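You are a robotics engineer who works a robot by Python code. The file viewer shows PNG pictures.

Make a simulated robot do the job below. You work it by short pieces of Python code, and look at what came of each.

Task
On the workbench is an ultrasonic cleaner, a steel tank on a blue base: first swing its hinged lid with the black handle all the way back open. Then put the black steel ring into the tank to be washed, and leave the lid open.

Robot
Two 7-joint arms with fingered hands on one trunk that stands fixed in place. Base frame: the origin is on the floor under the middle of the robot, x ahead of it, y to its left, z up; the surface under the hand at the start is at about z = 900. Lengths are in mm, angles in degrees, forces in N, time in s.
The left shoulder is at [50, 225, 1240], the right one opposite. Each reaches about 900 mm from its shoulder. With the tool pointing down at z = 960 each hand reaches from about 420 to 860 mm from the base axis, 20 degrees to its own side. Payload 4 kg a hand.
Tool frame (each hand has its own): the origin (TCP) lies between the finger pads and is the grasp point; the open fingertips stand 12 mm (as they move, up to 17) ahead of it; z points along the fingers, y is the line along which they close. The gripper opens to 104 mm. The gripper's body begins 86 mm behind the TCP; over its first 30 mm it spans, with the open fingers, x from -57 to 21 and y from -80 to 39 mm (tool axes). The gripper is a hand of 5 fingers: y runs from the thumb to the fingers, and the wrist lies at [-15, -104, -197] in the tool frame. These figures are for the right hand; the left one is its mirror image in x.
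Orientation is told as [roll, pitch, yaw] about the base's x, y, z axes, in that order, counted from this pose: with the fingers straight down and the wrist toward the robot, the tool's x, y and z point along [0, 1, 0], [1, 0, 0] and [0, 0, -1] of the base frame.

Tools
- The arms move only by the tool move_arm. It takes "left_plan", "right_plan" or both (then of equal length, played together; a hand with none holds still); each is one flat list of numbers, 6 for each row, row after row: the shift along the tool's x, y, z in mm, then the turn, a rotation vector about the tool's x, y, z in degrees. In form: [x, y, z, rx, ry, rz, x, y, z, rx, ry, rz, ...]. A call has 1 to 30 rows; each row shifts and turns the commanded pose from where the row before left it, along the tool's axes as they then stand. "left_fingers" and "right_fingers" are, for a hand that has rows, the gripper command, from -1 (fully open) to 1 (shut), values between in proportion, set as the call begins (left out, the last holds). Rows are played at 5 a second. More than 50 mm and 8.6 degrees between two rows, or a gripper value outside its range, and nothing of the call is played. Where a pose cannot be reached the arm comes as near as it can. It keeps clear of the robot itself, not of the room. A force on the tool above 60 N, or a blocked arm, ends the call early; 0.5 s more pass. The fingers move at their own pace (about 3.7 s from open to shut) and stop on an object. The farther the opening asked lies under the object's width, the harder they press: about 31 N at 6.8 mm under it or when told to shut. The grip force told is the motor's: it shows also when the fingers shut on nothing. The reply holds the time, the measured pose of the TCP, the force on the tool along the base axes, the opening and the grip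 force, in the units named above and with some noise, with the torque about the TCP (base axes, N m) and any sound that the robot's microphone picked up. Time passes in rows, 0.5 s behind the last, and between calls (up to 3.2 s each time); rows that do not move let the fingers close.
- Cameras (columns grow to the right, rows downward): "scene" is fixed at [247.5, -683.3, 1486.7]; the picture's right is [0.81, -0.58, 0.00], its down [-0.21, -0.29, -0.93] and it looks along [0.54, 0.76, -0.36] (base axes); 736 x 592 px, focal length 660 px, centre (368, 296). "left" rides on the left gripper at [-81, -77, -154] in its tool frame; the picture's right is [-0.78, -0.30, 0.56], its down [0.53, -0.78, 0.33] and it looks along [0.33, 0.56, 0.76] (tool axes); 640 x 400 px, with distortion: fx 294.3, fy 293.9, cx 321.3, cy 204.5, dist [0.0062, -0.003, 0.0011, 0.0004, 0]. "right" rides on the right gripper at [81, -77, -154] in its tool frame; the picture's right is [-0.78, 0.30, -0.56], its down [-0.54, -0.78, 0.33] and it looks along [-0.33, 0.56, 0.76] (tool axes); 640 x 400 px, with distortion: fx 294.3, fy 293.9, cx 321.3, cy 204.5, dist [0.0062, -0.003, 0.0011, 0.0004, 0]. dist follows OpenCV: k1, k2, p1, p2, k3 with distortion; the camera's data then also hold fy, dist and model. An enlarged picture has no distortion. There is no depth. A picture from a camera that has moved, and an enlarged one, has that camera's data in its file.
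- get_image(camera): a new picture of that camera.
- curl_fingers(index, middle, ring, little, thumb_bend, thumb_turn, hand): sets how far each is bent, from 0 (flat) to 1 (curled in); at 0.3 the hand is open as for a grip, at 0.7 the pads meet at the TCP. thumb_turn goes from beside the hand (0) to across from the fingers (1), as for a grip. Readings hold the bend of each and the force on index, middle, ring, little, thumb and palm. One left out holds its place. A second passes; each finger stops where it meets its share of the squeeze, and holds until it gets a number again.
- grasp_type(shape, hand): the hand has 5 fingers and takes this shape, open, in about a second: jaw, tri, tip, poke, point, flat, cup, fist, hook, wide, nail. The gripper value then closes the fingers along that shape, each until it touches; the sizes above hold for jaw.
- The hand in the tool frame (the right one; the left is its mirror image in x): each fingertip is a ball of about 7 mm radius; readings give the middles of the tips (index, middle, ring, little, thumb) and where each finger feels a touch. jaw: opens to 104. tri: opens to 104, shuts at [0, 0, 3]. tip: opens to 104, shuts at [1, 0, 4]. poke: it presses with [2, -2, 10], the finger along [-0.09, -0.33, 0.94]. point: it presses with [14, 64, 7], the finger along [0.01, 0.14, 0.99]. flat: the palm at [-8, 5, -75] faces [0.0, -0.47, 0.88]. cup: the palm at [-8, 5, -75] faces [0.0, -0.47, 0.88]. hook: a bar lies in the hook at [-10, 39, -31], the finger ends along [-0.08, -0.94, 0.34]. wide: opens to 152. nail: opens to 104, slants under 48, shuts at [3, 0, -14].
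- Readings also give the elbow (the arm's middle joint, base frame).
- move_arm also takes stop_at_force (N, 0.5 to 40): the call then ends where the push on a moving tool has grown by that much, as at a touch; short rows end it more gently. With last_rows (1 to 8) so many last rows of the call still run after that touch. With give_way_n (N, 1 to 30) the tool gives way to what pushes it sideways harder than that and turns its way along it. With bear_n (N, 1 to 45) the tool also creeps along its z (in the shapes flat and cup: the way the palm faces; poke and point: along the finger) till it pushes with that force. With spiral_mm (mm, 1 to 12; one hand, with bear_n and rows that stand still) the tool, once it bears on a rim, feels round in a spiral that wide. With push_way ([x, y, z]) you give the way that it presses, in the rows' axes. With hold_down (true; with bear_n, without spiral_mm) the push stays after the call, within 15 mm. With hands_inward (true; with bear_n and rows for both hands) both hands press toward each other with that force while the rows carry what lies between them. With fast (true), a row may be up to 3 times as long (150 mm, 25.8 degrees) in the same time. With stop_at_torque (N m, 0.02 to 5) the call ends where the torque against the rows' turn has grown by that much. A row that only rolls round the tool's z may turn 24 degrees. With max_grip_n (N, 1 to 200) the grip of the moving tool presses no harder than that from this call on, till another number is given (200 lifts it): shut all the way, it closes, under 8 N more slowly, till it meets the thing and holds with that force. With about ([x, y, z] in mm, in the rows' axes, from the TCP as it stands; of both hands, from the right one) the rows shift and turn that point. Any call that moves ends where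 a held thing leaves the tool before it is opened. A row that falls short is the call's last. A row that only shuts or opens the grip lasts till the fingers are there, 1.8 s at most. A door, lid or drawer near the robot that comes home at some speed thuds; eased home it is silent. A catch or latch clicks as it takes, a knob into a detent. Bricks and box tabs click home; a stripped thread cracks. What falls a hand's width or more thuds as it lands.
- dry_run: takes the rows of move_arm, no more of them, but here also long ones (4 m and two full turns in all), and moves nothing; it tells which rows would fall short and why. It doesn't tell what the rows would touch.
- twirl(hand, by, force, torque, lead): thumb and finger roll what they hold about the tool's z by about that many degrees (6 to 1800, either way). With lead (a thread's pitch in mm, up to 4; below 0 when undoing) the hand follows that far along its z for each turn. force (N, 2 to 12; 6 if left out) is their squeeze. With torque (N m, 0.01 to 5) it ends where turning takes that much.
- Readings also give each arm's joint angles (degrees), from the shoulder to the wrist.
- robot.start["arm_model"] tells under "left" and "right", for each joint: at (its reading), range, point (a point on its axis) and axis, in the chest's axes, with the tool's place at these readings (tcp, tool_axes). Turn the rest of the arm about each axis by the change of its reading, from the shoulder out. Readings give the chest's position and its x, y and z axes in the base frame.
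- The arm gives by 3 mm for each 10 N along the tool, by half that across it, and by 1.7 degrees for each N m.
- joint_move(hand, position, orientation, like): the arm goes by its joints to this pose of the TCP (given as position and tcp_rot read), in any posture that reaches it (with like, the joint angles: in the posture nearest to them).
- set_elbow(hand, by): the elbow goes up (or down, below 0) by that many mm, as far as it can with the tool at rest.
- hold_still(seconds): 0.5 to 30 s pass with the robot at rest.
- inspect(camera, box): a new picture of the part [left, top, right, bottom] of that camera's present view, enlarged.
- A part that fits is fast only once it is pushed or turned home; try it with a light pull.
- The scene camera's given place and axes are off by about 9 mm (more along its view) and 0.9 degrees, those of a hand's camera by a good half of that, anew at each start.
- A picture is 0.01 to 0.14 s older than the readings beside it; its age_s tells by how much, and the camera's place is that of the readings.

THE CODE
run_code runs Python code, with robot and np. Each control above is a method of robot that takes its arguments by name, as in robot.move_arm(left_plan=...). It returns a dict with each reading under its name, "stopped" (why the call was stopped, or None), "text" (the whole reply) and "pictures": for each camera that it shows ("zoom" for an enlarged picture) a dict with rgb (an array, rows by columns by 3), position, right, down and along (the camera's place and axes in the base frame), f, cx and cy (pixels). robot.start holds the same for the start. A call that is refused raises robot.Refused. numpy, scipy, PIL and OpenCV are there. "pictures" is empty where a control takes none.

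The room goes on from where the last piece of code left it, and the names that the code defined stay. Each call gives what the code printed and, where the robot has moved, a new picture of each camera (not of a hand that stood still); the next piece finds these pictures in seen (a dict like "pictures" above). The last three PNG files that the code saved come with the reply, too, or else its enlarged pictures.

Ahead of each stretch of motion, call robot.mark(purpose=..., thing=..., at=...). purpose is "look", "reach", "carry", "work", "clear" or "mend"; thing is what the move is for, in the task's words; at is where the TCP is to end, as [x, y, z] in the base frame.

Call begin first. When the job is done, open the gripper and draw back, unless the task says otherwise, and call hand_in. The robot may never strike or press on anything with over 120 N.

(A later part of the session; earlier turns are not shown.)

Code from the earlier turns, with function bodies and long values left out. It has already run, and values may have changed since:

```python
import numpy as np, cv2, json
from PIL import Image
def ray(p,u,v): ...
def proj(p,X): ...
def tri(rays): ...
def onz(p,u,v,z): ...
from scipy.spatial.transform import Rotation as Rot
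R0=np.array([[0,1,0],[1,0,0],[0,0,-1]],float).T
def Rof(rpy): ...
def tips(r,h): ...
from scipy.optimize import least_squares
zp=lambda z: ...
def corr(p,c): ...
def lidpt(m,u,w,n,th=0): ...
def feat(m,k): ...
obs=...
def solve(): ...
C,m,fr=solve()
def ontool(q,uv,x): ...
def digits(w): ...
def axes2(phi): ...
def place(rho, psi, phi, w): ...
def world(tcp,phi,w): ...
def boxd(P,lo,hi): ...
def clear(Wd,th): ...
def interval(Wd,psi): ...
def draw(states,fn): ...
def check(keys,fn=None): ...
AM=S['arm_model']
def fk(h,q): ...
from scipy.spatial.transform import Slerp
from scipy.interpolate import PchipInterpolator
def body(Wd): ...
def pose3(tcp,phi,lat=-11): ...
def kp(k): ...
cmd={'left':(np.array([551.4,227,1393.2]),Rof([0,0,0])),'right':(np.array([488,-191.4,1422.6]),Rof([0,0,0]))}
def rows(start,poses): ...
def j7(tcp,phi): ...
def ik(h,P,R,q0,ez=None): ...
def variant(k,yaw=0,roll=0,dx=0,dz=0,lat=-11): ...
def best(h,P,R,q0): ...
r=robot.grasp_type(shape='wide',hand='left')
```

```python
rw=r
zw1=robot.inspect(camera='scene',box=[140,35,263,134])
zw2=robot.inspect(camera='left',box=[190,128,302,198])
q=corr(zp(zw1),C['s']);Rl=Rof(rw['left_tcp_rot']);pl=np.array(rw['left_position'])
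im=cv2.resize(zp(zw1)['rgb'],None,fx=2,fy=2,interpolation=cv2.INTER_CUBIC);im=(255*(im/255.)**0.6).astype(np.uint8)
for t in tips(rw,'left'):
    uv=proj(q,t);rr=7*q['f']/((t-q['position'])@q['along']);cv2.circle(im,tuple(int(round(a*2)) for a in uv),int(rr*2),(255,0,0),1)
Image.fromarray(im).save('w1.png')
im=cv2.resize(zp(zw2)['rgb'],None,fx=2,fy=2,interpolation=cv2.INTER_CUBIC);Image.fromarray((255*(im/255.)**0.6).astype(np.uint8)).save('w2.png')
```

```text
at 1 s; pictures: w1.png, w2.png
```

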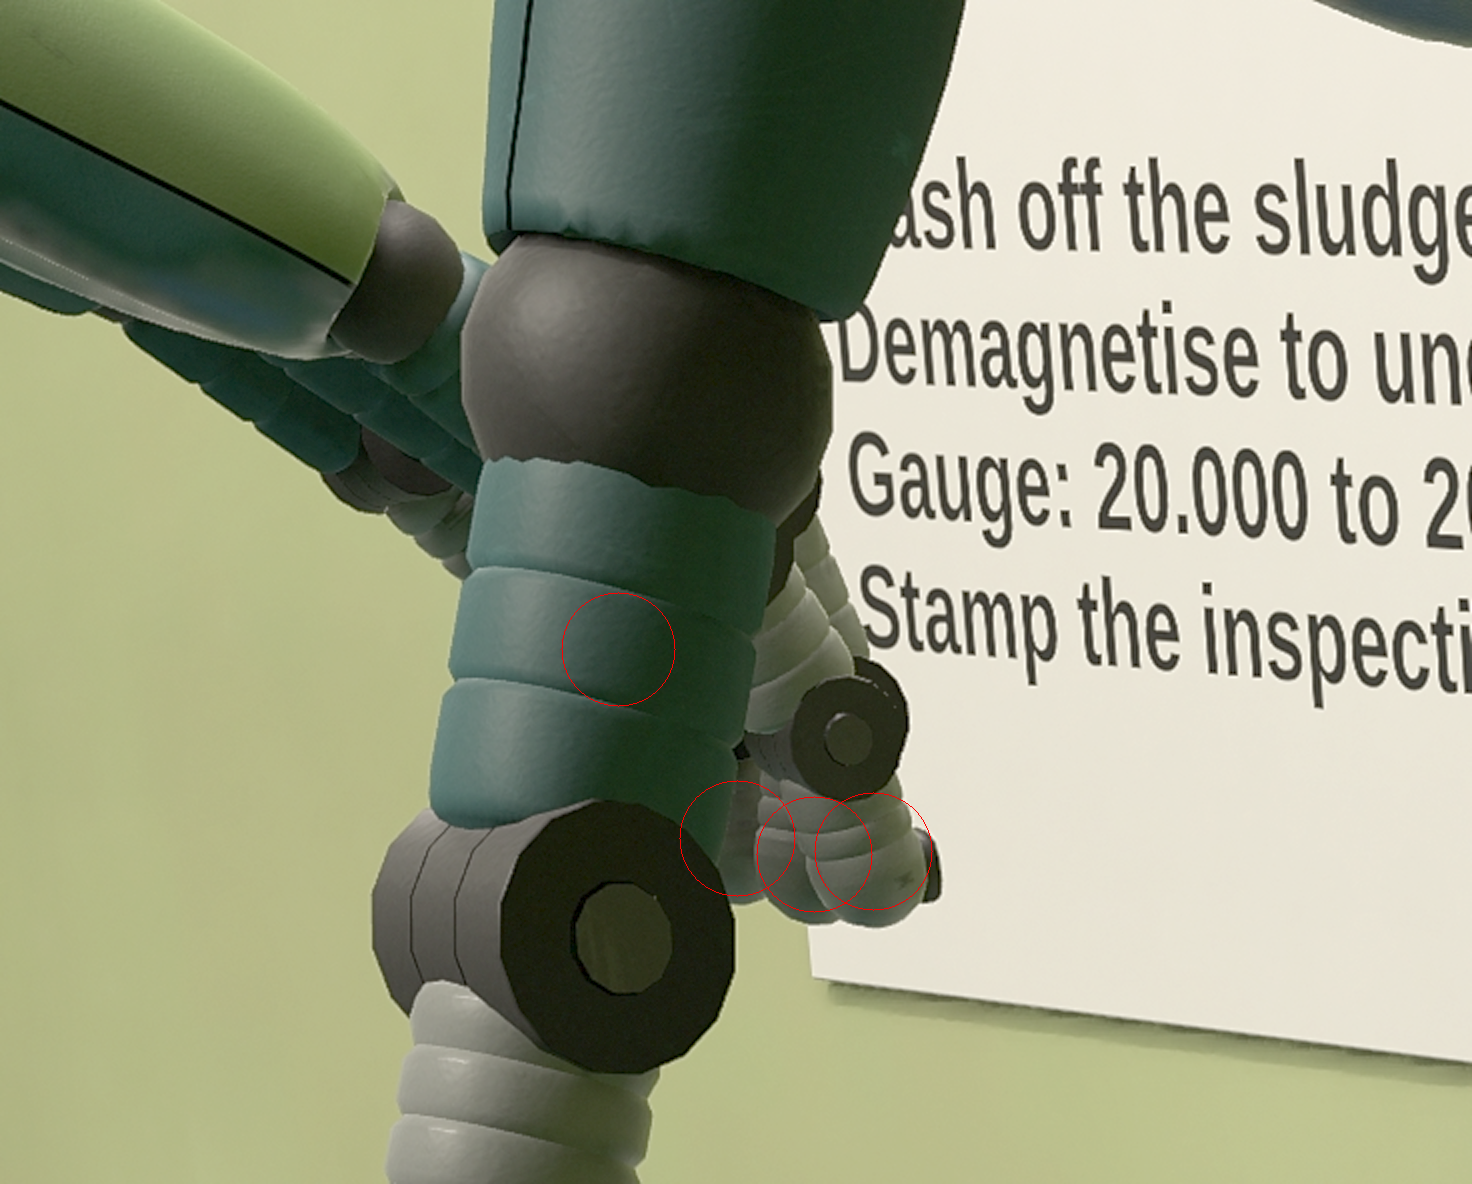

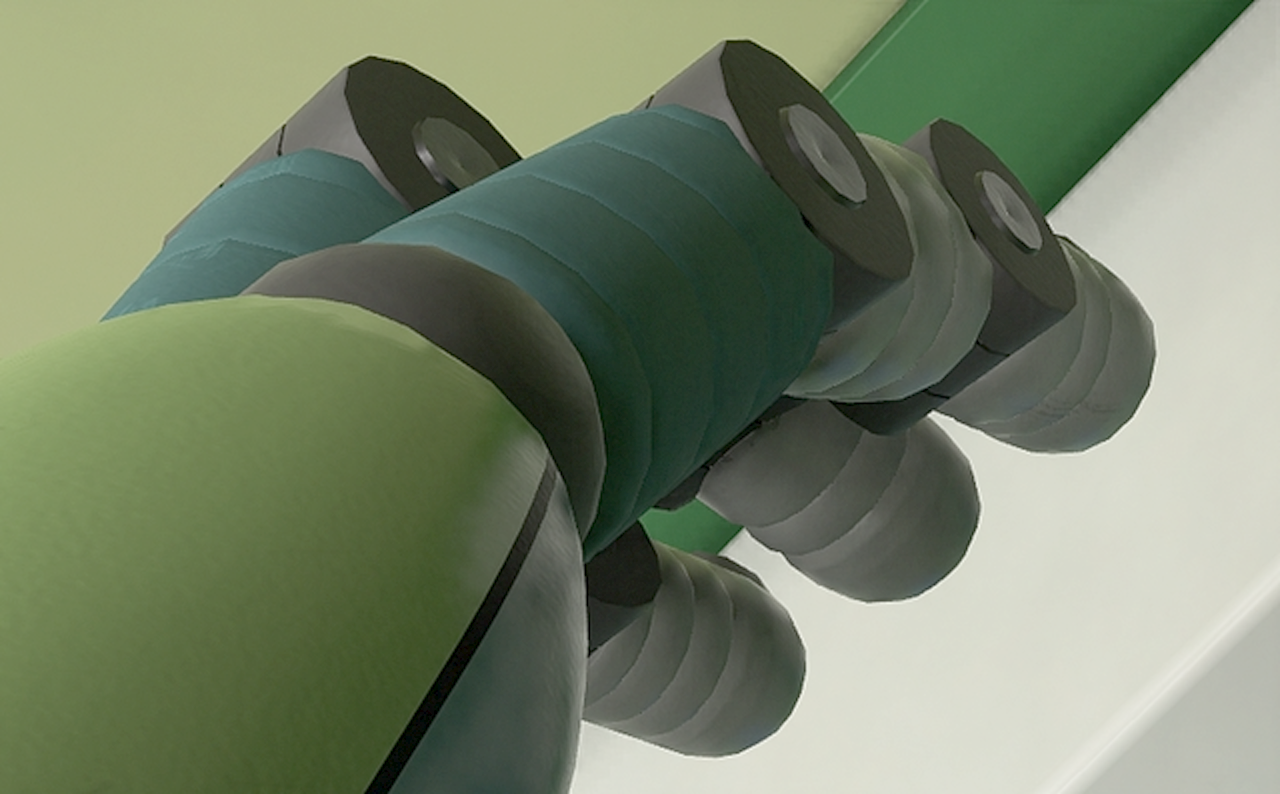

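```python
digits_jaw=digits
WIDE={'i':[(31.5,-77),(66,-51.7),(76.4,-29.3),(81.9,-13.6)],'m':[(33,-75.5),(74,-56),(86.5,-30),(81.7,-12.1)],'r':[(33,-77),(66,-53.5),(79,-29.1),(79.1,-12.9)],'l':[(22.5,-80),(51,-60),(65.4,-46),(73.4,-34.1)],'t':[(-33,-95),(-52,-50),(-68,-28),(-82.9,-13.2)]}
def digits(w):
    if w<=104:return digits_jaw(w)
    a=digits_jaw(w);b=digits_jaw(149);s=(w-104)/45;t=np.linspace(0,3,37)
    for k,p in WIDE.items():
        p=np.array(p);a[k][:,:2]+=s*(np.c_[np.interp(t,range(4),p[:,0]),np.interp(t,range(4),p[:,1])]-b[k][:,:2])
    return a
TX={'i':-6.5,'m':10.8,'r':27.5,'l':43,'t':0,'p':15}
def key_pose(k,lat=0):
    rho,psi,phi,w,yaw=k;t=digits(w)['m'][-1];tl=np.array([TX['m'],t[0],t[1]])
    tip,R=pose3(rho*np.array([-np.cos(np.radians(psi)),np.sin(np.radians(psi))]),phi,lat)
    R=Rot.from_euler('z',yaw,degrees=True).as_matrix()@R
    return tip-R@tl,R
def world3(P,R,w):
    Rz=Rot.from_euler('z',m[3],degrees=True).as_matrix();o=m[:3]+[0,0,m[11]];out={}
    for k,v in digits(w).items():
        X=(np.c_[np.full(len(v),TX[k]),v[:,:2]]@R.T+P-o)@Rz;out[k]=np.c_[X[:,0],X[:,2],v[:,2]]
    return out
def wr(P,R,h='left'):
    s=1 if h=='left' else -1
    return np.linalg.norm(P+R@[15*s,-104.4,-197.3]-[50,225*s,1240.3])
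def rep(P,R,w):
    Wd=world3(P,R,w);t=Wd['m'][-1,:2];psi=np.degrees(np.arctan2(t[1],-t[0]));e=t/np.linalg.norm(t)
    f=lambda iv:(f'[{iv[0]:.1f},{iv[1]:.1f}] c{iv[2]:.1f} {iv[3]}' if iv[0] is not None else f'JAM {iv[2]:.1f}')
    s=' | '.join(f(interval({k:v+np.r_[d*e,0] for k,v in Wd.items()},psi)) for d in(0,-4,4))
    return f'rho {np.linalg.norm(t):.0f} psi {psi:.0f} w {w:.0f}: {s} body {body(Wd):.0f} wrist {wr(P,R):.0f}'
K=[(136.5,5.8,43,149,10),(135,12,44,149,10),(133,20,47,149,9),(131,32,54,149,7),(131,48,68,149,4),(131,70,76,100,2),(134,90,74,54,0),(141,98,68,54,0),(149,104,62,54,0),(157,109,55,54,0),(166,114,48,54,0)]
for k in K: print(k,rep(*key_pose(k),k[3]))
P0,R0_=key_pose(K[0]);pre=(P0+[-24,-1,8],R0_);print(pre[0],rep(*pre,149))
d=robot.dry_run(left_plan=rows(cmd['left'],[pre]+[key_pose(k) for k in K]));print(d['text'])
for ps in (pre,key_pose(K[0])):
    q,mg=best('left',*ps,np.array([110,5,-140,95,-165,80,-40.]));print(q,mg,fk('left',q)[2][[3,5]],'cam',ps[0]+ps[1]@[-81,-77,-154],'thumb',ps[0]+ps[1]@[0,-83,-13])
```

```text
(136.5, 5.8, 43, 149, 10) rho 137 psi 6 w 149: [-0.4,1.6] c2.4 bar | [1.1,1.6] c0.8 bar | [-2.4,1.8] c4.3 bar body 8 wrist 509
(135, 12, 44, 149, 10) rho 135 psi 12 w 149: [5.5,7.5] c2.3 bar | [7.0,7.5] c0.8 bar | [4.0,7.8] c4.1 bar body 15 wrist 507
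(133, 20, 47, 149, 9) rho 133 psi 20 w 149: [13.5,15.2] c2.2 bar | [14.7,15.2] c0.7 bar | [12.0,15.5] c3.9 bar body 22 wrist 503
(131, 32, 54, 149, 7) rho 131 psi 32 w 149: [25.5,27.0] c2.1 bar | [26.5,27.0] c0.7 bar | [24.3,27.3] c3.5 bar body 56 wrist 504
(131, 48, 68, 149, 4) rho 131 psi 48 w 149: [41.0,43.0] c2.3 bar | [42.0,43.0] c1.2 bar | [40.0,43.3] c3.8 bar body 79 wrist 534
(131, 70, 76, 100, 2) rho 131 psi 70 w 100: [62.0,64.3] c3.1 bar | [62.8,64.0] c1.7 bar | [61.3,64.8] c4.3 bar body 93 wrist 615
(134, 90, 74, 54, 0) rho 134 psi 90 w 54: [81.0,82.8] c2.5 bar | [81.5,82.0] c0.7 bar | [80.5,83.5] c4.0 bar body 113 wrist 672
(141, 98, 68, 54, 0) rho 141 psi 98 w 54: [88.0,89.2] c1.6 bar | JAM -0.2 | [87.2,90.0] c3.6 bar body 112 wrist 673
(149, 104, 62, 54, 0) rho 149 psi 104 w 54: [91.5,94.8] c3.2 bar | [93.3,93.5] c0.3 bar | [83.5,96.0] c6.1 thumb body 110 wrist 672
(157, 109, 55, 54, 0) rho 157 psi 109 w 54: [92.2,100.2] c7.3 thumb | [91.8,98.5] c3.6 thumb | [92.8,102.0] c9.0 thumb body 106 wrist 671
(166, 114, 48, 54, 0) rho 166 psi 114 w 54: [103.5,107.8] c3.4 thumb | [103.3,105.0] c1.5 thumb | [104.0,111.0] c5.3 thumb body 105 wrist 676
[ 670.    27.4 1040.6] rho 161 psi 8 w 149: [-17.2,4.3] c14.5 FREE | [-17.2,4.0] c12.2 FREE | [-17.2,4.5] c17.0 FREE body 17 wrist 487
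every row is in reach
left fingertips at the last pose, as now bent (base frame): [[963.0, 40.0, 1286.0], [963.0, 57.0, 1285.0], [959.0, 74.0, 1284.0], [941.0, 90.0, 1296.0], [840.0, 42.0, 1176.0]]
[ 108.     1.3 -137.8   95.6 -155.9   85.3  -43.6] 8.114700610328896 [[ 387.7  219.3 1333.8]
 [ 456.1   -2.9 1098.7]] cam [ 525.4  -86.2 1089.3] thumb [605.4  13.7 988.8]
[ 105.9    0.9 -138.3   90.1 -156.9   81.7  -44.6] 7.119793661438706 [[ 390.8  217.2 1321.7]
 [ 480.1   -1.9 1090.7]] cam [ 549.4  -85.2 1081.3] thumb [629.4  14.7 980.8]
at 1 s; pictures: scene
```

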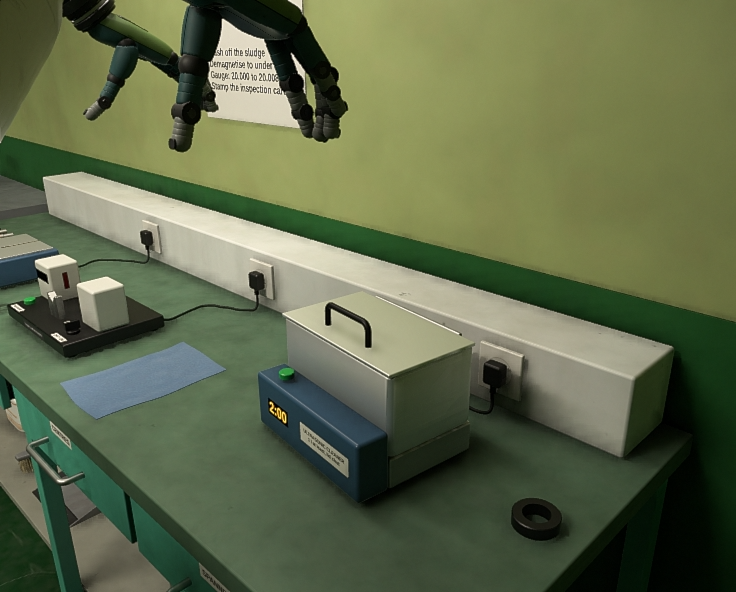

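```python
def ease(n,a=0.3):
    t=np.linspace(0,1,400);v=np.minimum(1,np.minimum(t,1-t)/a+0.02);v=np.sin(v*np.pi/2);s=np.cumsum(v);s=(s-s[0])/(s[-1]-s[0])
    return np.interp(np.arange(1,n+1)/n,t,s)
def bez(pts,n,Ra,Rb,r0=0.,r1=1.,a=0.3):
    from math import comb
    pts=np.array(pts,float);k=len(pts)-1;t=np.linspace(0,1,300)
    B=sum(comb(k,i)*(t**i*(1-t)**(k-i))[:,None]*pts[i] for i in range(k+1))
    L=np.r_[0,np.cumsum(np.linalg.norm(np.diff(B,axis=0),axis=1))];L/=L[-1]
    sl=Slerp([0,1],Rot.from_matrix([Ra,Rb]));out=[]
    for s in ease(n,a):
        u=np.clip((s-r0)/(r1-r0),0,1)
        if r0>0 or r1<1:u=u*u*(3-2*u)
        out.append((np.array([np.interp(s,L,B[:,j]) for j in range(3)]),sl(u).as_matrix()))
    return out
def show(r,h):
    print('stopped:',r['stopped']);print('\n'.join(l for l in r['text'].split('\n') if not l.startswith(('right_' if h=='left' else 'left_','chest'))))
def go(h,poses,quiet=False,**kw):
    pl=rows(cmd[h],poses);r=robot.move_arm(**{h+'_plan':pl},**kw)
    cmd[h]=poses[-1] if not r['stopped'] else (np.array(r[h+'_position']),Rof(r[h+'_tcp_rot']))
    if not quiet or r['stopped']:show(r,h);print('aim',poses[-1][0],Rot.from_matrix(poses[-1][1]@R0.T).as_euler('xyz',degrees=True))
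    return r
p0=cmd['left'][0]
path=bez([p0,p0+[25,-90,-90],pre[0]+[-70,10,70],pre[0]],17,cmd['left'][1],pre[1])
a=np.array(rows(cmd['left'],path)).reshape(-1,6);print(np.linalg.norm(a[:,:3],axis=1).max(),np.linalg.norm(a[:,3:],axis=1).max(),[round(body(world3(*p,149))) for p in path])
d=robot.dry_run(left_plan=rows(cmd['left'],path+[key_pose(k) for k in K]));print(d['text'])
if d['text'].startswith('every row'):
    r1=go('left',path)
    y1=robot.inspect(camera='scene',box=[270,270,393,369])
```

```text
31.89179412659846 3.5892104510553304 [318, 310, 296, 278, 258, 236, 214, 192, 169, 145, 121, 97, 72, 50, 32, 21, 17]
every row is in reach
left fingertips at the last pose, as now bent (base frame): [[963.0, 40.0, 1286.0], [963.0, 57.0, 1286.0], [959.0, 74.0, 1284.0], [941.0, 90.0, 1297.0], [840.0, 42.0, 1176.0]]
stopped: None
clock: 4.7
left_position: [670.4, 26.6, 1040.3]
left_tcp_rot: [0.1, -47.1, 11.9]
left_ft_force: [0.2, -0.1, 0.2]
left_ft_torque: [0.0, 0.02, -0.03]
left_width: 151.7
left_finger_force: 0.0
left_shape: wide
left_bend: [0.14, 0.16, 0.13, 0.0, 0.0, 1.0]
left_finger forces: [0.1, 0.1, 0.0, 0.0, 0.1, 0.1]
left_fingertips: [[-6.0, 83.0, -13.2], [11.5, 83.2, -12.7], [28.5, 84.1, -17.1], [45.4, 77.6, -37.7], [0.2, -84.0, -15.0]]
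left_joint angles: [101.1, 7.7, -128.0, 95.5, -164.0, 88.6, -53.1]
left_elbow: [393.1, 258.2, 1294.2]
left joints allow a turn about the tool's z of: [20.0, -290.0]
aim [ 670.    27.4 1040.6] [ -0. -47.  12.]
at 5 s; pictures: scene, left, 033_zoom.png
```

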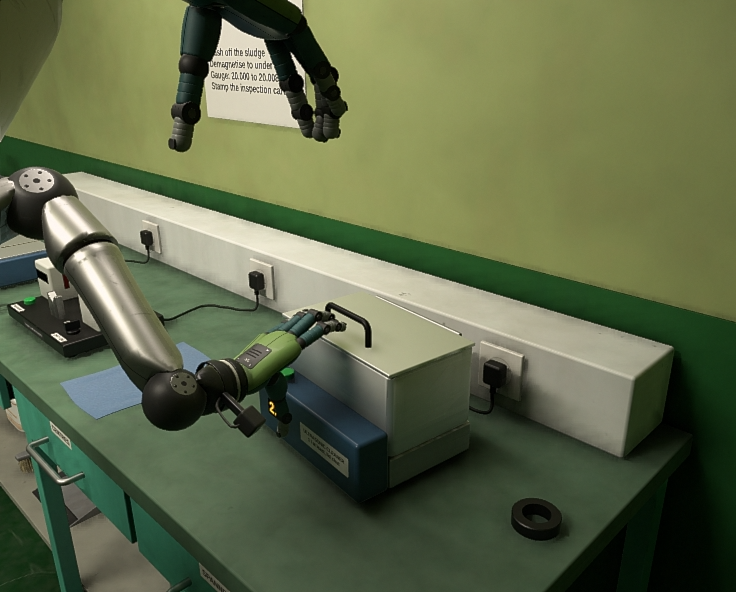

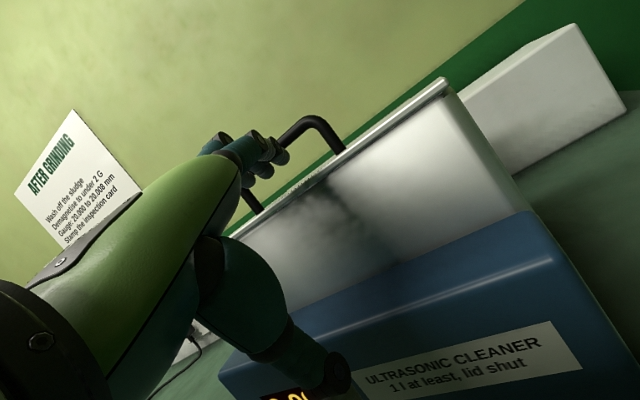

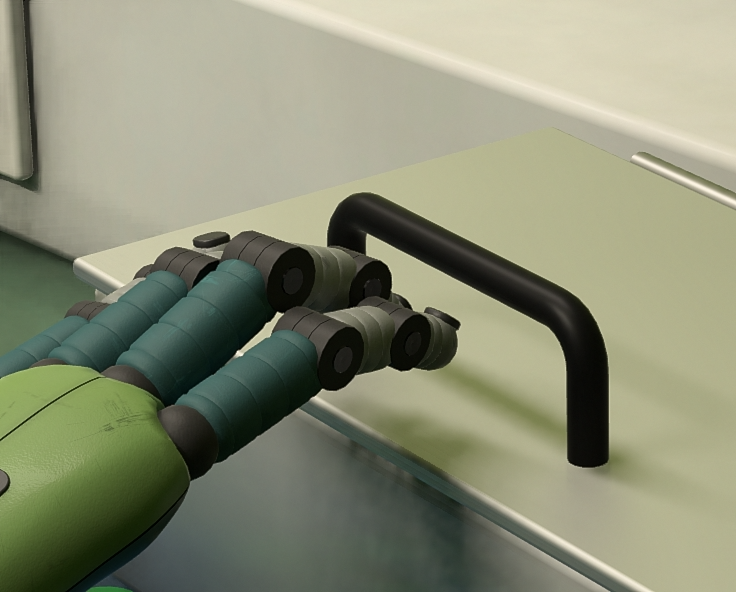

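```python
y2=robot.inspect(camera='left',box=[200,105,376,215])
y3=robot.inspect(camera='left',box=[380,55,487,122])
def overlay(p,c,r,h,fn,th=0,sc=2):
    q=corr(p,C[c]);im=cv2.resize(p['rgb'],None,fx=sc,fy=sc,interpolation=cv2.INTER_CUBIC);im=(255*(im/255.)**0.65).astype(np.uint8)
    I=lambda X:tuple(int(round(a*sc)) for a in proj(q,X))
    if r is not None:
      for t in tips(r,h):
        cv2.circle(im,I(t),int(sc*7*q['f']/((t-q['position'])@q['along'])),(255,0,0),1)
    W,D,ub,uh,wh,nh,wg,ng=m[4:]
    for t in np.atleast_1d(th):
      for L in ([(ub,W,0),(D,W,0),(D,-W,0),(ub,-W,0),(ub,W,0)],[(uh,wh,0),(uh,wh,nh),(uh,-wh,nh),(uh,-wh,0)]):
        for a,b in zip(L,L[1:]):cv2.line(im,I(lidpt(m,*a,t)),I(lidpt(m,*b,t)),(0,255,255),1)
    Image.fromarray(im).save(fn)
overlay(zp(y1),'s',r1,'left','o1.png');overlay(zp(y2),'l',r1,'left','o2.png');overlay(zp(y3),'l',r1,'left','o3.png')
```

```text
at 5 s; pictures: o1.png, o2.png, o3.png
```

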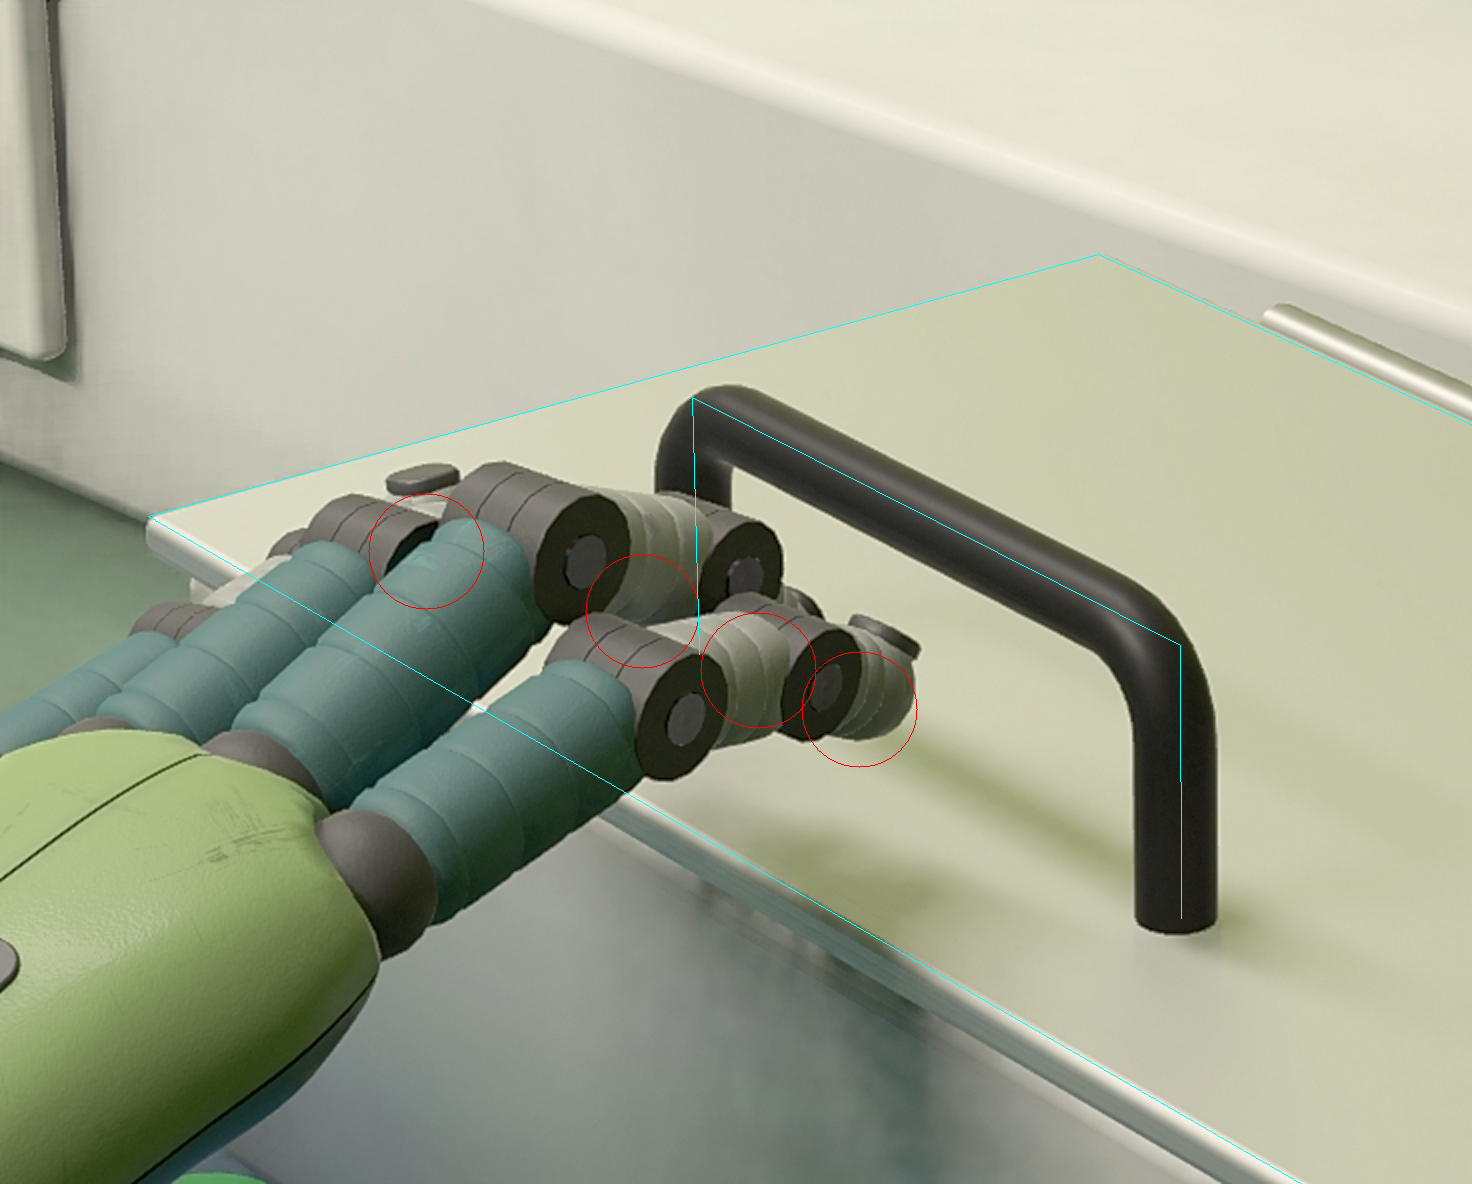

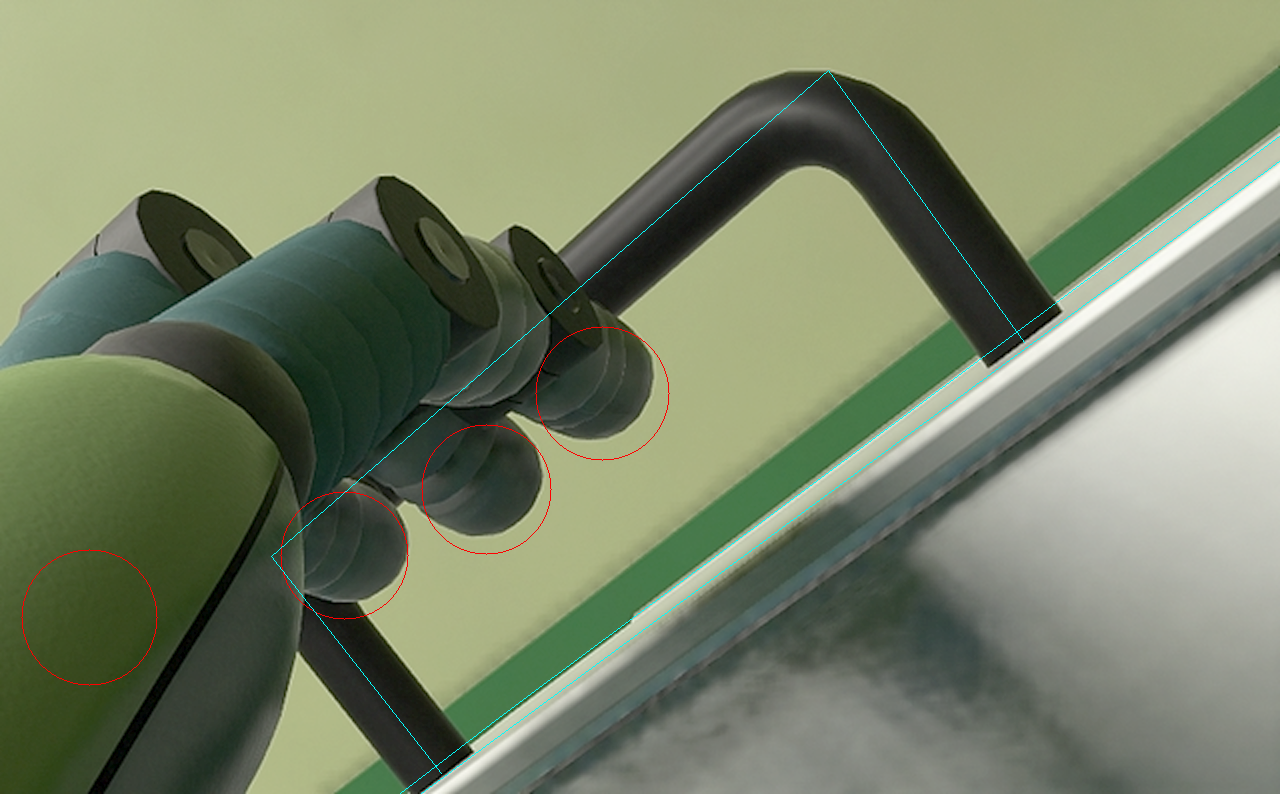

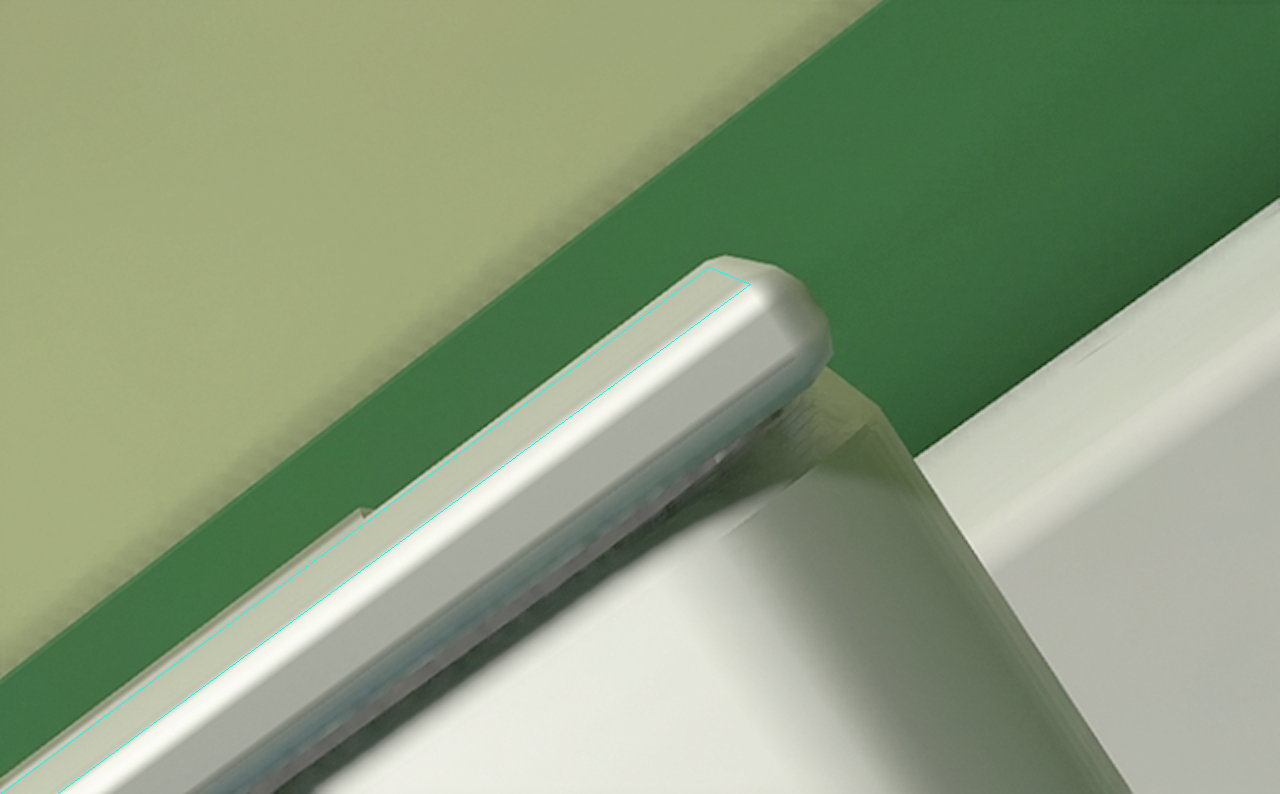

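```python
T1=tips(r1,'left')
obs+=[('s',zp(y1),'fix',T1[0],(857/2,683/2),2.5)]
for t,uv in zip(T1,[(587,372),(476,470),(343,539)]):obs.append(('l',zp(y2),'fix',t,np.array(uv)/2,2.5))
obs+=[('l',zp(y2),'m','footR',(1025/2,338/2),2.5),('l',zp(y2),'m','footL',(444/2,773/2),2.5),('l',zp(y2),'line',('barL','barR'),(680/2,202/2),2.5),('l',zp(y3),'m','FR',(768/2,278/2),5)]
C,m,fr=solve()
q=corr(zp(y1),C['s']);Rr=Rof(r1['left_tcp_rot']);pr=np.array(r1['left_position']);q2=corr(zp(y2),C['l'])
for n,a,b in [('idx pip cap',(684,718),(444,247)),('idx dip cap',(825,686),(560,284)),('mid pip cap',(587,563),(212,260))]:
    X,e=tri([ray(q,a[0]/2,a[1]/2),ray(q2,b[0]/2,b[1]/2)]);print(n,Rr.T@(X-pr),e)
print('mid dip cap',ontool(q,(745/2,577/2),3.5))
UH,NH,DL=m[7],m[9]-m[11],m[5]
```

```text
rms 0.7217164946159801
{'s': [1.43, -2.97, -8.26, -0.2, 0.25, 0.35], 'r': [-0.69, -2.24, 10.43, -0.2, 0.02, 0.14], 'l': [2.45, 0.22, -0.88, -0.13, 0.03, 0.09]}
{'hx': (873.8, 1.3), 'hy': (53.6, 1.0), 'hz': (1085.7, 0.5), 'yaw': (2.1, 0.2), 'W': (133.6, 0.4), 'D': (165.6, 0.9), 'ub': (5.7, 1.0), 'uh': (134.0, 0.8), 'wh': (50.1, 0.3), 'nh': (35.3, 0.4), 'wg': (99.7, 0.5), 'ng': (-1.4, 0.7)}
{'ring': array([ 831. , -250.3,  917. ]), 'btn': array([ 676.2,  126.7, 1011.8])} [1.9 1.2 1.5 1.5 1.5 1.6]
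idx pip cap [-16.2  65.9 -50. ] [0.2, 0.2]
idx dip cap [-13.8  79.4 -28.1] [0.1, 0.1]
mid pip cap [  3.4  77.7 -56. ] [0.1, 0.1]
mid dip cap [  3.5  87.9 -30.3]
at 5 s; pictures: none, as the robot has not moved
```

```python
WIDE={'i':[(31.5,-77),(66,-50.5),(79,-28.5),(83,-13.2)],'m':[(33,-75.5),(77.5,-56),(87.3,-30.3),(83.2,-12.7)],'r':[(33,-77),(69,-56),(83.5,-33.3),(84.1,-17.1)],'l':[(22.5,-80),(53,-61),(68.5,-49),(77.6,-37.7)],'t':[(-33,-95),(-52,-50),(-68,-29),(-84,-15)]}
def digits(w):
    if w<=104:return digits_jaw(w)
    a=digits_jaw(w);b=digits_jaw(152);s=(w-104)/48;t=np.linspace(0,3,37)
    for k,p in WIDE.items():
        p=np.array(p);a[k][:,:2]+=s*(np.c_[np.interp(t,range(4),p[:,0]),np.interp(t,range(4),p[:,1])]-b[k][:,:2])
    return a
def cur_key(phi,w,yaw):
    t=world3(*cmd['left'],w)['m'][-1,:2];return (np.linalg.norm(t),np.degrees(np.arctan2(t[1],-t[0])),phi,w,yaw)
def through(keys,n,a=0.2):
    k=np.array(keys,float);xy=np.c_[k[:,0]*np.cos(np.radians(k[:,1])),k[:,0]*np.sin(np.radians(k[:,1]))]
    s=np.r_[0,np.cumsum(np.linalg.norm(np.diff(xy,axis=0),axis=1))];return PchipInterpolator(s/s[-1],k)(ease(n,a))
k0=cur_key(43,152,10);print(k0)
K1=through([k0,(146,5.7,43,152,10),(137,6.2,43,152,10),(135.3,12,44,152,10),(133.5,20,46,152,9),(131.5,32,53,152,7),(131,52,71,152,3)],28)
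P1=[key_pose(k) for k in K1]
for p in P1[::2]:print(rep(*p,152))
d=robot.dry_run(left_plan=rows(cmd['left'],P1));print(d['text'])
if d['text'].startswith('every row') and not any('JAM' in rep(*p,152).split('|')[0] for p in P1) and min(body(world3(*p,152)) for p in P1)>4:
    robot.mark(purpose='work',thing='hinged lid with the black handle',at=[float(x) for x in P1[-1][0]])
    r2=go('left',P1,stop_at_force=12)
    y1=robot.inspect(camera='scene',box=[250,170,500,371])
```

```text
(np.float64(161.74990019546692), np.float64(9.166172043104751), 43, 152, 10)
rho 161 psi 9 w 152: [-16.2,5.6] c14.4 FREE | [-16.2,5.6] c12.4 FREE | [-16.2,5.6] c16.5 FREE body 20 wrist 488
rho 156 psi 7 w 152: [-18.0,3.8] c11.7 FREE | [-5.7,3.5] c10.4 bar | [-18.0,3.8] c13.6 FREE body 15 wrist 493
rho 147 psi 6 w 152: [-5.0,2.2] c7.9 bar | [-3.5,2.2] c6.0 bar | [-6.5,2.2] c10.0 bar body 10 wrist 501
rho 137 psi 6 w 152: [-0.4,2.6] c3.2 bar | [1.1,2.3] c1.7 bar | [-2.2,2.6] c4.9 bar body 10 wrist 509
rho 135 psi 11 w 152: [4.3,7.3] c3.1 bar | [5.6,7.1] c1.7 bar | [2.8,7.3] c5.0 bar body 18 wrist 508
rho 134 psi 16 w 152: [9.1,12.1] c3.5 bar | [10.1,11.8] c2.1 bar | [7.6,12.1] c5.2 bar body 18 wrist 506
rho 133 psi 21 w 152: [13.6,16.8] c3.5 bar | [14.8,16.6] c2.3 bar | [12.3,16.8] c5.1 bar body 22 wrist 504
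rho 132 psi 25 w 152: [18.3,21.3] c3.5 bar | [19.3,21.3] c2.5 bar | [17.1,21.6] c5.0 bar body 33 wrist 503
rho 132 psi 30 w 152: [23.1,26.1] c3.6 bar | [24.1,26.1] c2.4 bar | [21.8,26.3] c4.9 bar body 48 wrist 503
rho 131 psi 35 w 152: [27.7,30.9] c3.9 bar | [28.7,30.7] c2.6 bar | [26.7,31.2] c5.1 bar body 64 wrist 506
rho 131 psi 40 w 152: [32.5,35.7] c3.9 bar | [33.5,35.2] c2.3 bar | [31.5,36.0] c5.2 bar body 69 wrist 512
rho 131 psi 45 w 152: [37.3,40.3] c3.9 bar | [38.1,39.8] c2.3 bar | [36.3,40.8] c5.3 bar body 74 wrist 521
rho 131 psi 49 w 152: [41.7,44.7] c3.9 bar | [42.7,44.2] c2.3 bar | [40.7,45.2] c5.2 bar body 80 wrist 534
rho 131 psi 52 w 152: [44.4,47.4] c3.9 bar | [45.4,46.9] c2.3 bar | [43.4,47.9] c5.2 bar body 85 wrist 543
every row is in reach
left fingertips at the last pose, as now bent (base frame): [[794.0, 34.0, 1189.0], [793.0, 51.0, 1188.0], [791.0, 68.0, 1192.0], [777.0, 84.0, 1210.0], [636.0, 26.0, 1135.0]]
stopped: None
clock: 11.8
left_position: [719.3, 32.9, 1149.0]
left_tcp_rot: [0.1, -19.5, 4.9]
left_ft_force: [-3.0, -0.1, 0.4]
left_ft_torque: [0.08, -0.18, -0.03]
left_width: 151.7
left_finger_force: 0.0
left_shape: wide
left_bend: [0.14, 0.16, 0.13, 0.0, 0.0, 1.0]
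left_finger forces: [0.1, 2.7, 0.0, 0.1, 0.0, 0.0]
left_fingertips: [[-6.0, 83.0, -13.2], [11.5, 83.2, -12.7], [28.5, 84.1, -17.1], [45.4, 77.6, -37.7], [0.2, -84.0, -15.0]]
left_touch: [-, [10.2, 93.8, -26.2], -, -, -]
left_joint angles: [114.3, 14.6, -116.5, 81.0, -122.1, 59.2, -92.8]
left_elbow: [365.4, 294.6, 1372.0]
left joints allow a turn about the tool's z of: [50.0, -90.0]
aim [ 719.9   33.3 1148.5] [  0.  -19.    5.1]
at 12 s; pictures: scene, left, 039_zoom.png
```

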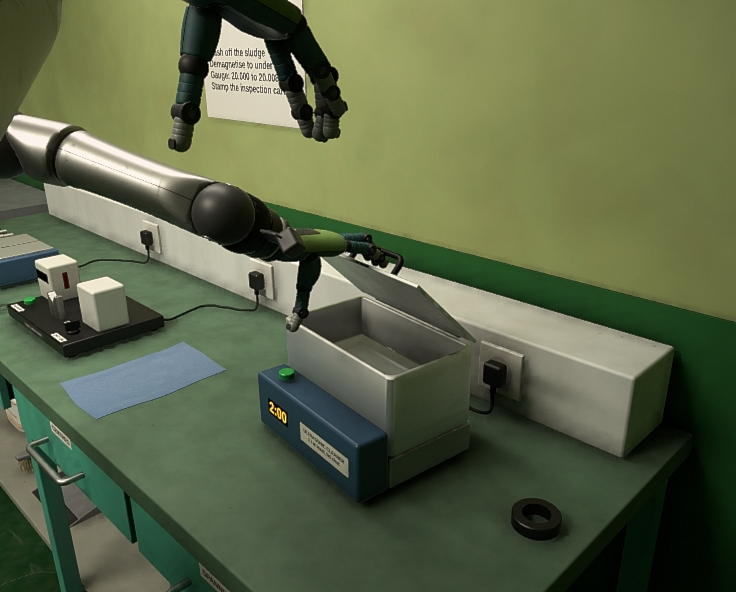

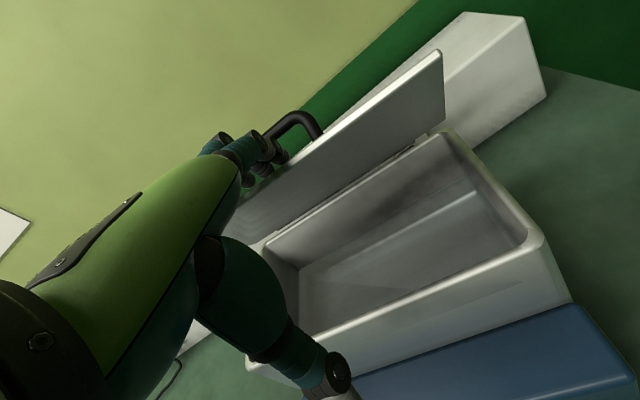

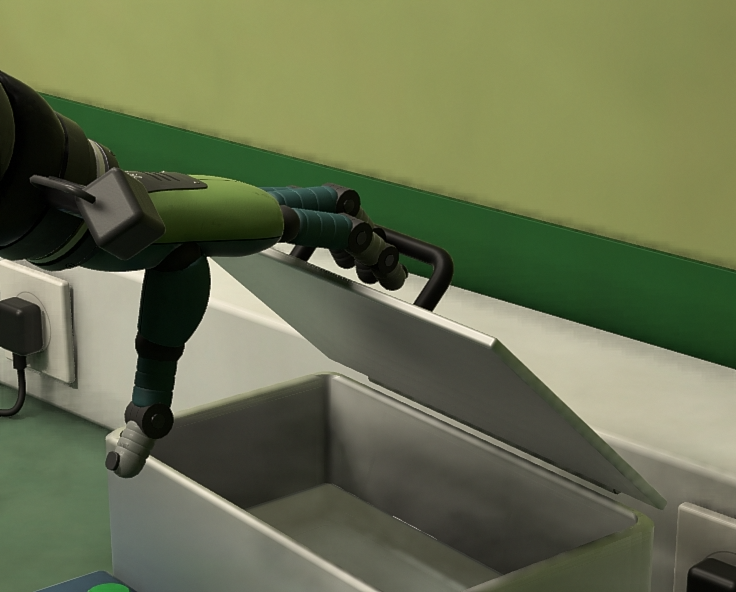

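```python
overlay(zp(y1),'s',r2,'left','o1.png',th=44.3)
K2=through([(131,52,71,152,3),(131.5,70,77,100,2),(134.5,88,75,54,0)],18,0.2)
def wt(t,v):return max(54,152-v*t)
for i in range(len(K2)):K2[i,3]=wt(0.2*(i+1)+0.1,34)
P2=[key_pose(k) for k in K2]
for v in (22,28,41,55):
    print('pace',v)
    for i in list(range(2,18,3)):print('  ',rep(*P2[i],wt(0.2*(i+1)+0.1,v)))
d=robot.dry_run(left_plan=rows(cmd['left'],P2));print(d['text'])
```

```text
pace 22
   rho 133 psi 58 w 137: [50.3,53.8] c4.6 bar | [51.3,53.6] c3.0 bar | [49.6,54.3] c6.1 bar body 84 wrist 567
   rho 134 psi 67 w 123: [58.2,61.7] c4.4 bar | [58.9,61.2] c2.9 bar | [57.4,61.9] c5.8 bar body 91 wrist 598
   rho 135 psi 75 w 110: [66.2,68.5] c3.4 bar | [66.7,68.0] c2.0 bar | [65.5,69.0] c4.8 bar body 99 wrist 624
   rho 136 psi 83 w 97: [74.0,75.7] c2.4 bar | [74.2,75.0] c1.2 bar | [73.5,76.2] c3.9 bar body 107 wrist 648
   rho 138 psi 90 w 84: [80.3,82.1] c2.3 bar | [80.6,81.3] c0.9 bar | [79.8,82.6] c3.8 bar body 112 wrist 666
   rho 137 psi 91 w 71: [81.6,83.6] c2.6 bar | [82.1,82.8] c1.0 bar | [81.3,84.1] c3.8 bar body 113 wrist 671
pace 28
   rho 132 psi 57 w 132: [49.8,53.0] c4.3 bar | [50.8,52.8] c2.8 bar | [48.8,53.3] c5.5 bar body 81 wrist 567
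   rho 133 psi 65 w 116: [57.1,60.1] c4.0 bar | [57.8,59.8] c2.5 bar | [56.1,60.3] c5.6 bar body 88 wrist 598
   rho 132 psi 73 w 99: [64.2,66.7] c3.5 bar | [65.0,66.5] c1.8 bar | [63.7,67.2] c4.6 bar body 98 wrist 624
   rho 134 psi 80 w 82: [71.6,74.1] c3.2 bar | [72.3,73.6] c1.8 bar | [70.8,74.6] c4.7 bar body 107 wrist 648
   rho 135 psi 86 w 65: [77.4,79.9] c3.2 bar | [78.1,79.1] c1.7 bar | [76.6,80.4] c4.7 bar body 113 wrist 666
   rho 135 psi 88 w 54: [79.0,81.5] c3.1 bar | [79.7,80.7] c1.4 bar | [78.5,82.0] c4.8 bar body 114 wrist 671
pace 41
   rho 130 psi 55 w 123: [48.2,51.0] c3.2 bar | [49.2,51.0] c2.3 bar | [47.2,51.2] c4.6 bar body 77 wrist 567
   rho 131 psi 61 w 99: [54.3,57.1] c3.2 bar | [55.3,57.1] c2.3 bar | [53.3,57.3] c4.7 bar body 85 wrist 598
   rho 131 psi 67 w 74: [60.8,63.3] c2.8 bar | [61.8,63.3] c1.8 bar | [59.5,63.5] c4.3 bar body 99 wrist 624
   rho 132 psi 74 w 54: [67.6,70.3] c3.4 bar | [68.6,70.3] c1.9 bar | [66.3,70.6] c4.8 bar body 109 wrist 648
   rho 134 psi 84 w 54: [75.8,78.5] c3.5 bar | [76.5,77.8] c1.9 bar | [74.8,79.0] c5.2 bar body 114 wrist 666
   rho 135 psi 88 w 54: [79.0,81.5] c3.1 bar | [79.7,80.7] c1.4 bar | [78.5,82.0] c4.8 bar body 114 wrist 671
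pace 55
   rho 129 psi 52 w 114: [46.7,48.4] c2.3 bar | [47.2,48.4] c1.5 bar | [45.4,48.4] c3.5 bar body 73 wrist 567
   rho 131 psi 57 w 80: [51.8,53.0] c1.6 bar | [52.5,53.0] c0.7 bar | [50.3,53.3] c3.1 bar body 85 wrist 598
   rho 133 psi 63 w 54: [57.7,58.9] c1.7 bar | [58.7,58.9] c0.3 bar | [56.2,59.2] c3.2 bar body 100 wrist 624
   rho 132 psi 74 w 54: [67.6,70.3] c3.4 bar | [68.6,70.3] c1.9 bar | [66.3,70.6] c4.8 bar body 109 wrist 648
   rho 134 psi 84 w 54: [75.8,78.5] c3.5 bar | [76.5,77.8] c1.9 bar | [74.8,79.0] c5.2 bar body 114 wrist 666
   rho 135 psi 88 w 54: [79.0,81.5] c3.1 bar | [79.7,80.7] c1.4 bar | [78.5,82.0] c4.8 bar body 114 wrist 671
every row is in reach
left fingertips at the last pose, as now bent (base frame): [[911.0, 38.0, 1253.0], [911.0, 55.0, 1252.0], [910.0, 72.0, 1256.0], [898.0, 89.0, 1275.0], [750.0, 38.0, 1211.0]]
at 12 s; pictures: scene, o1.png
```

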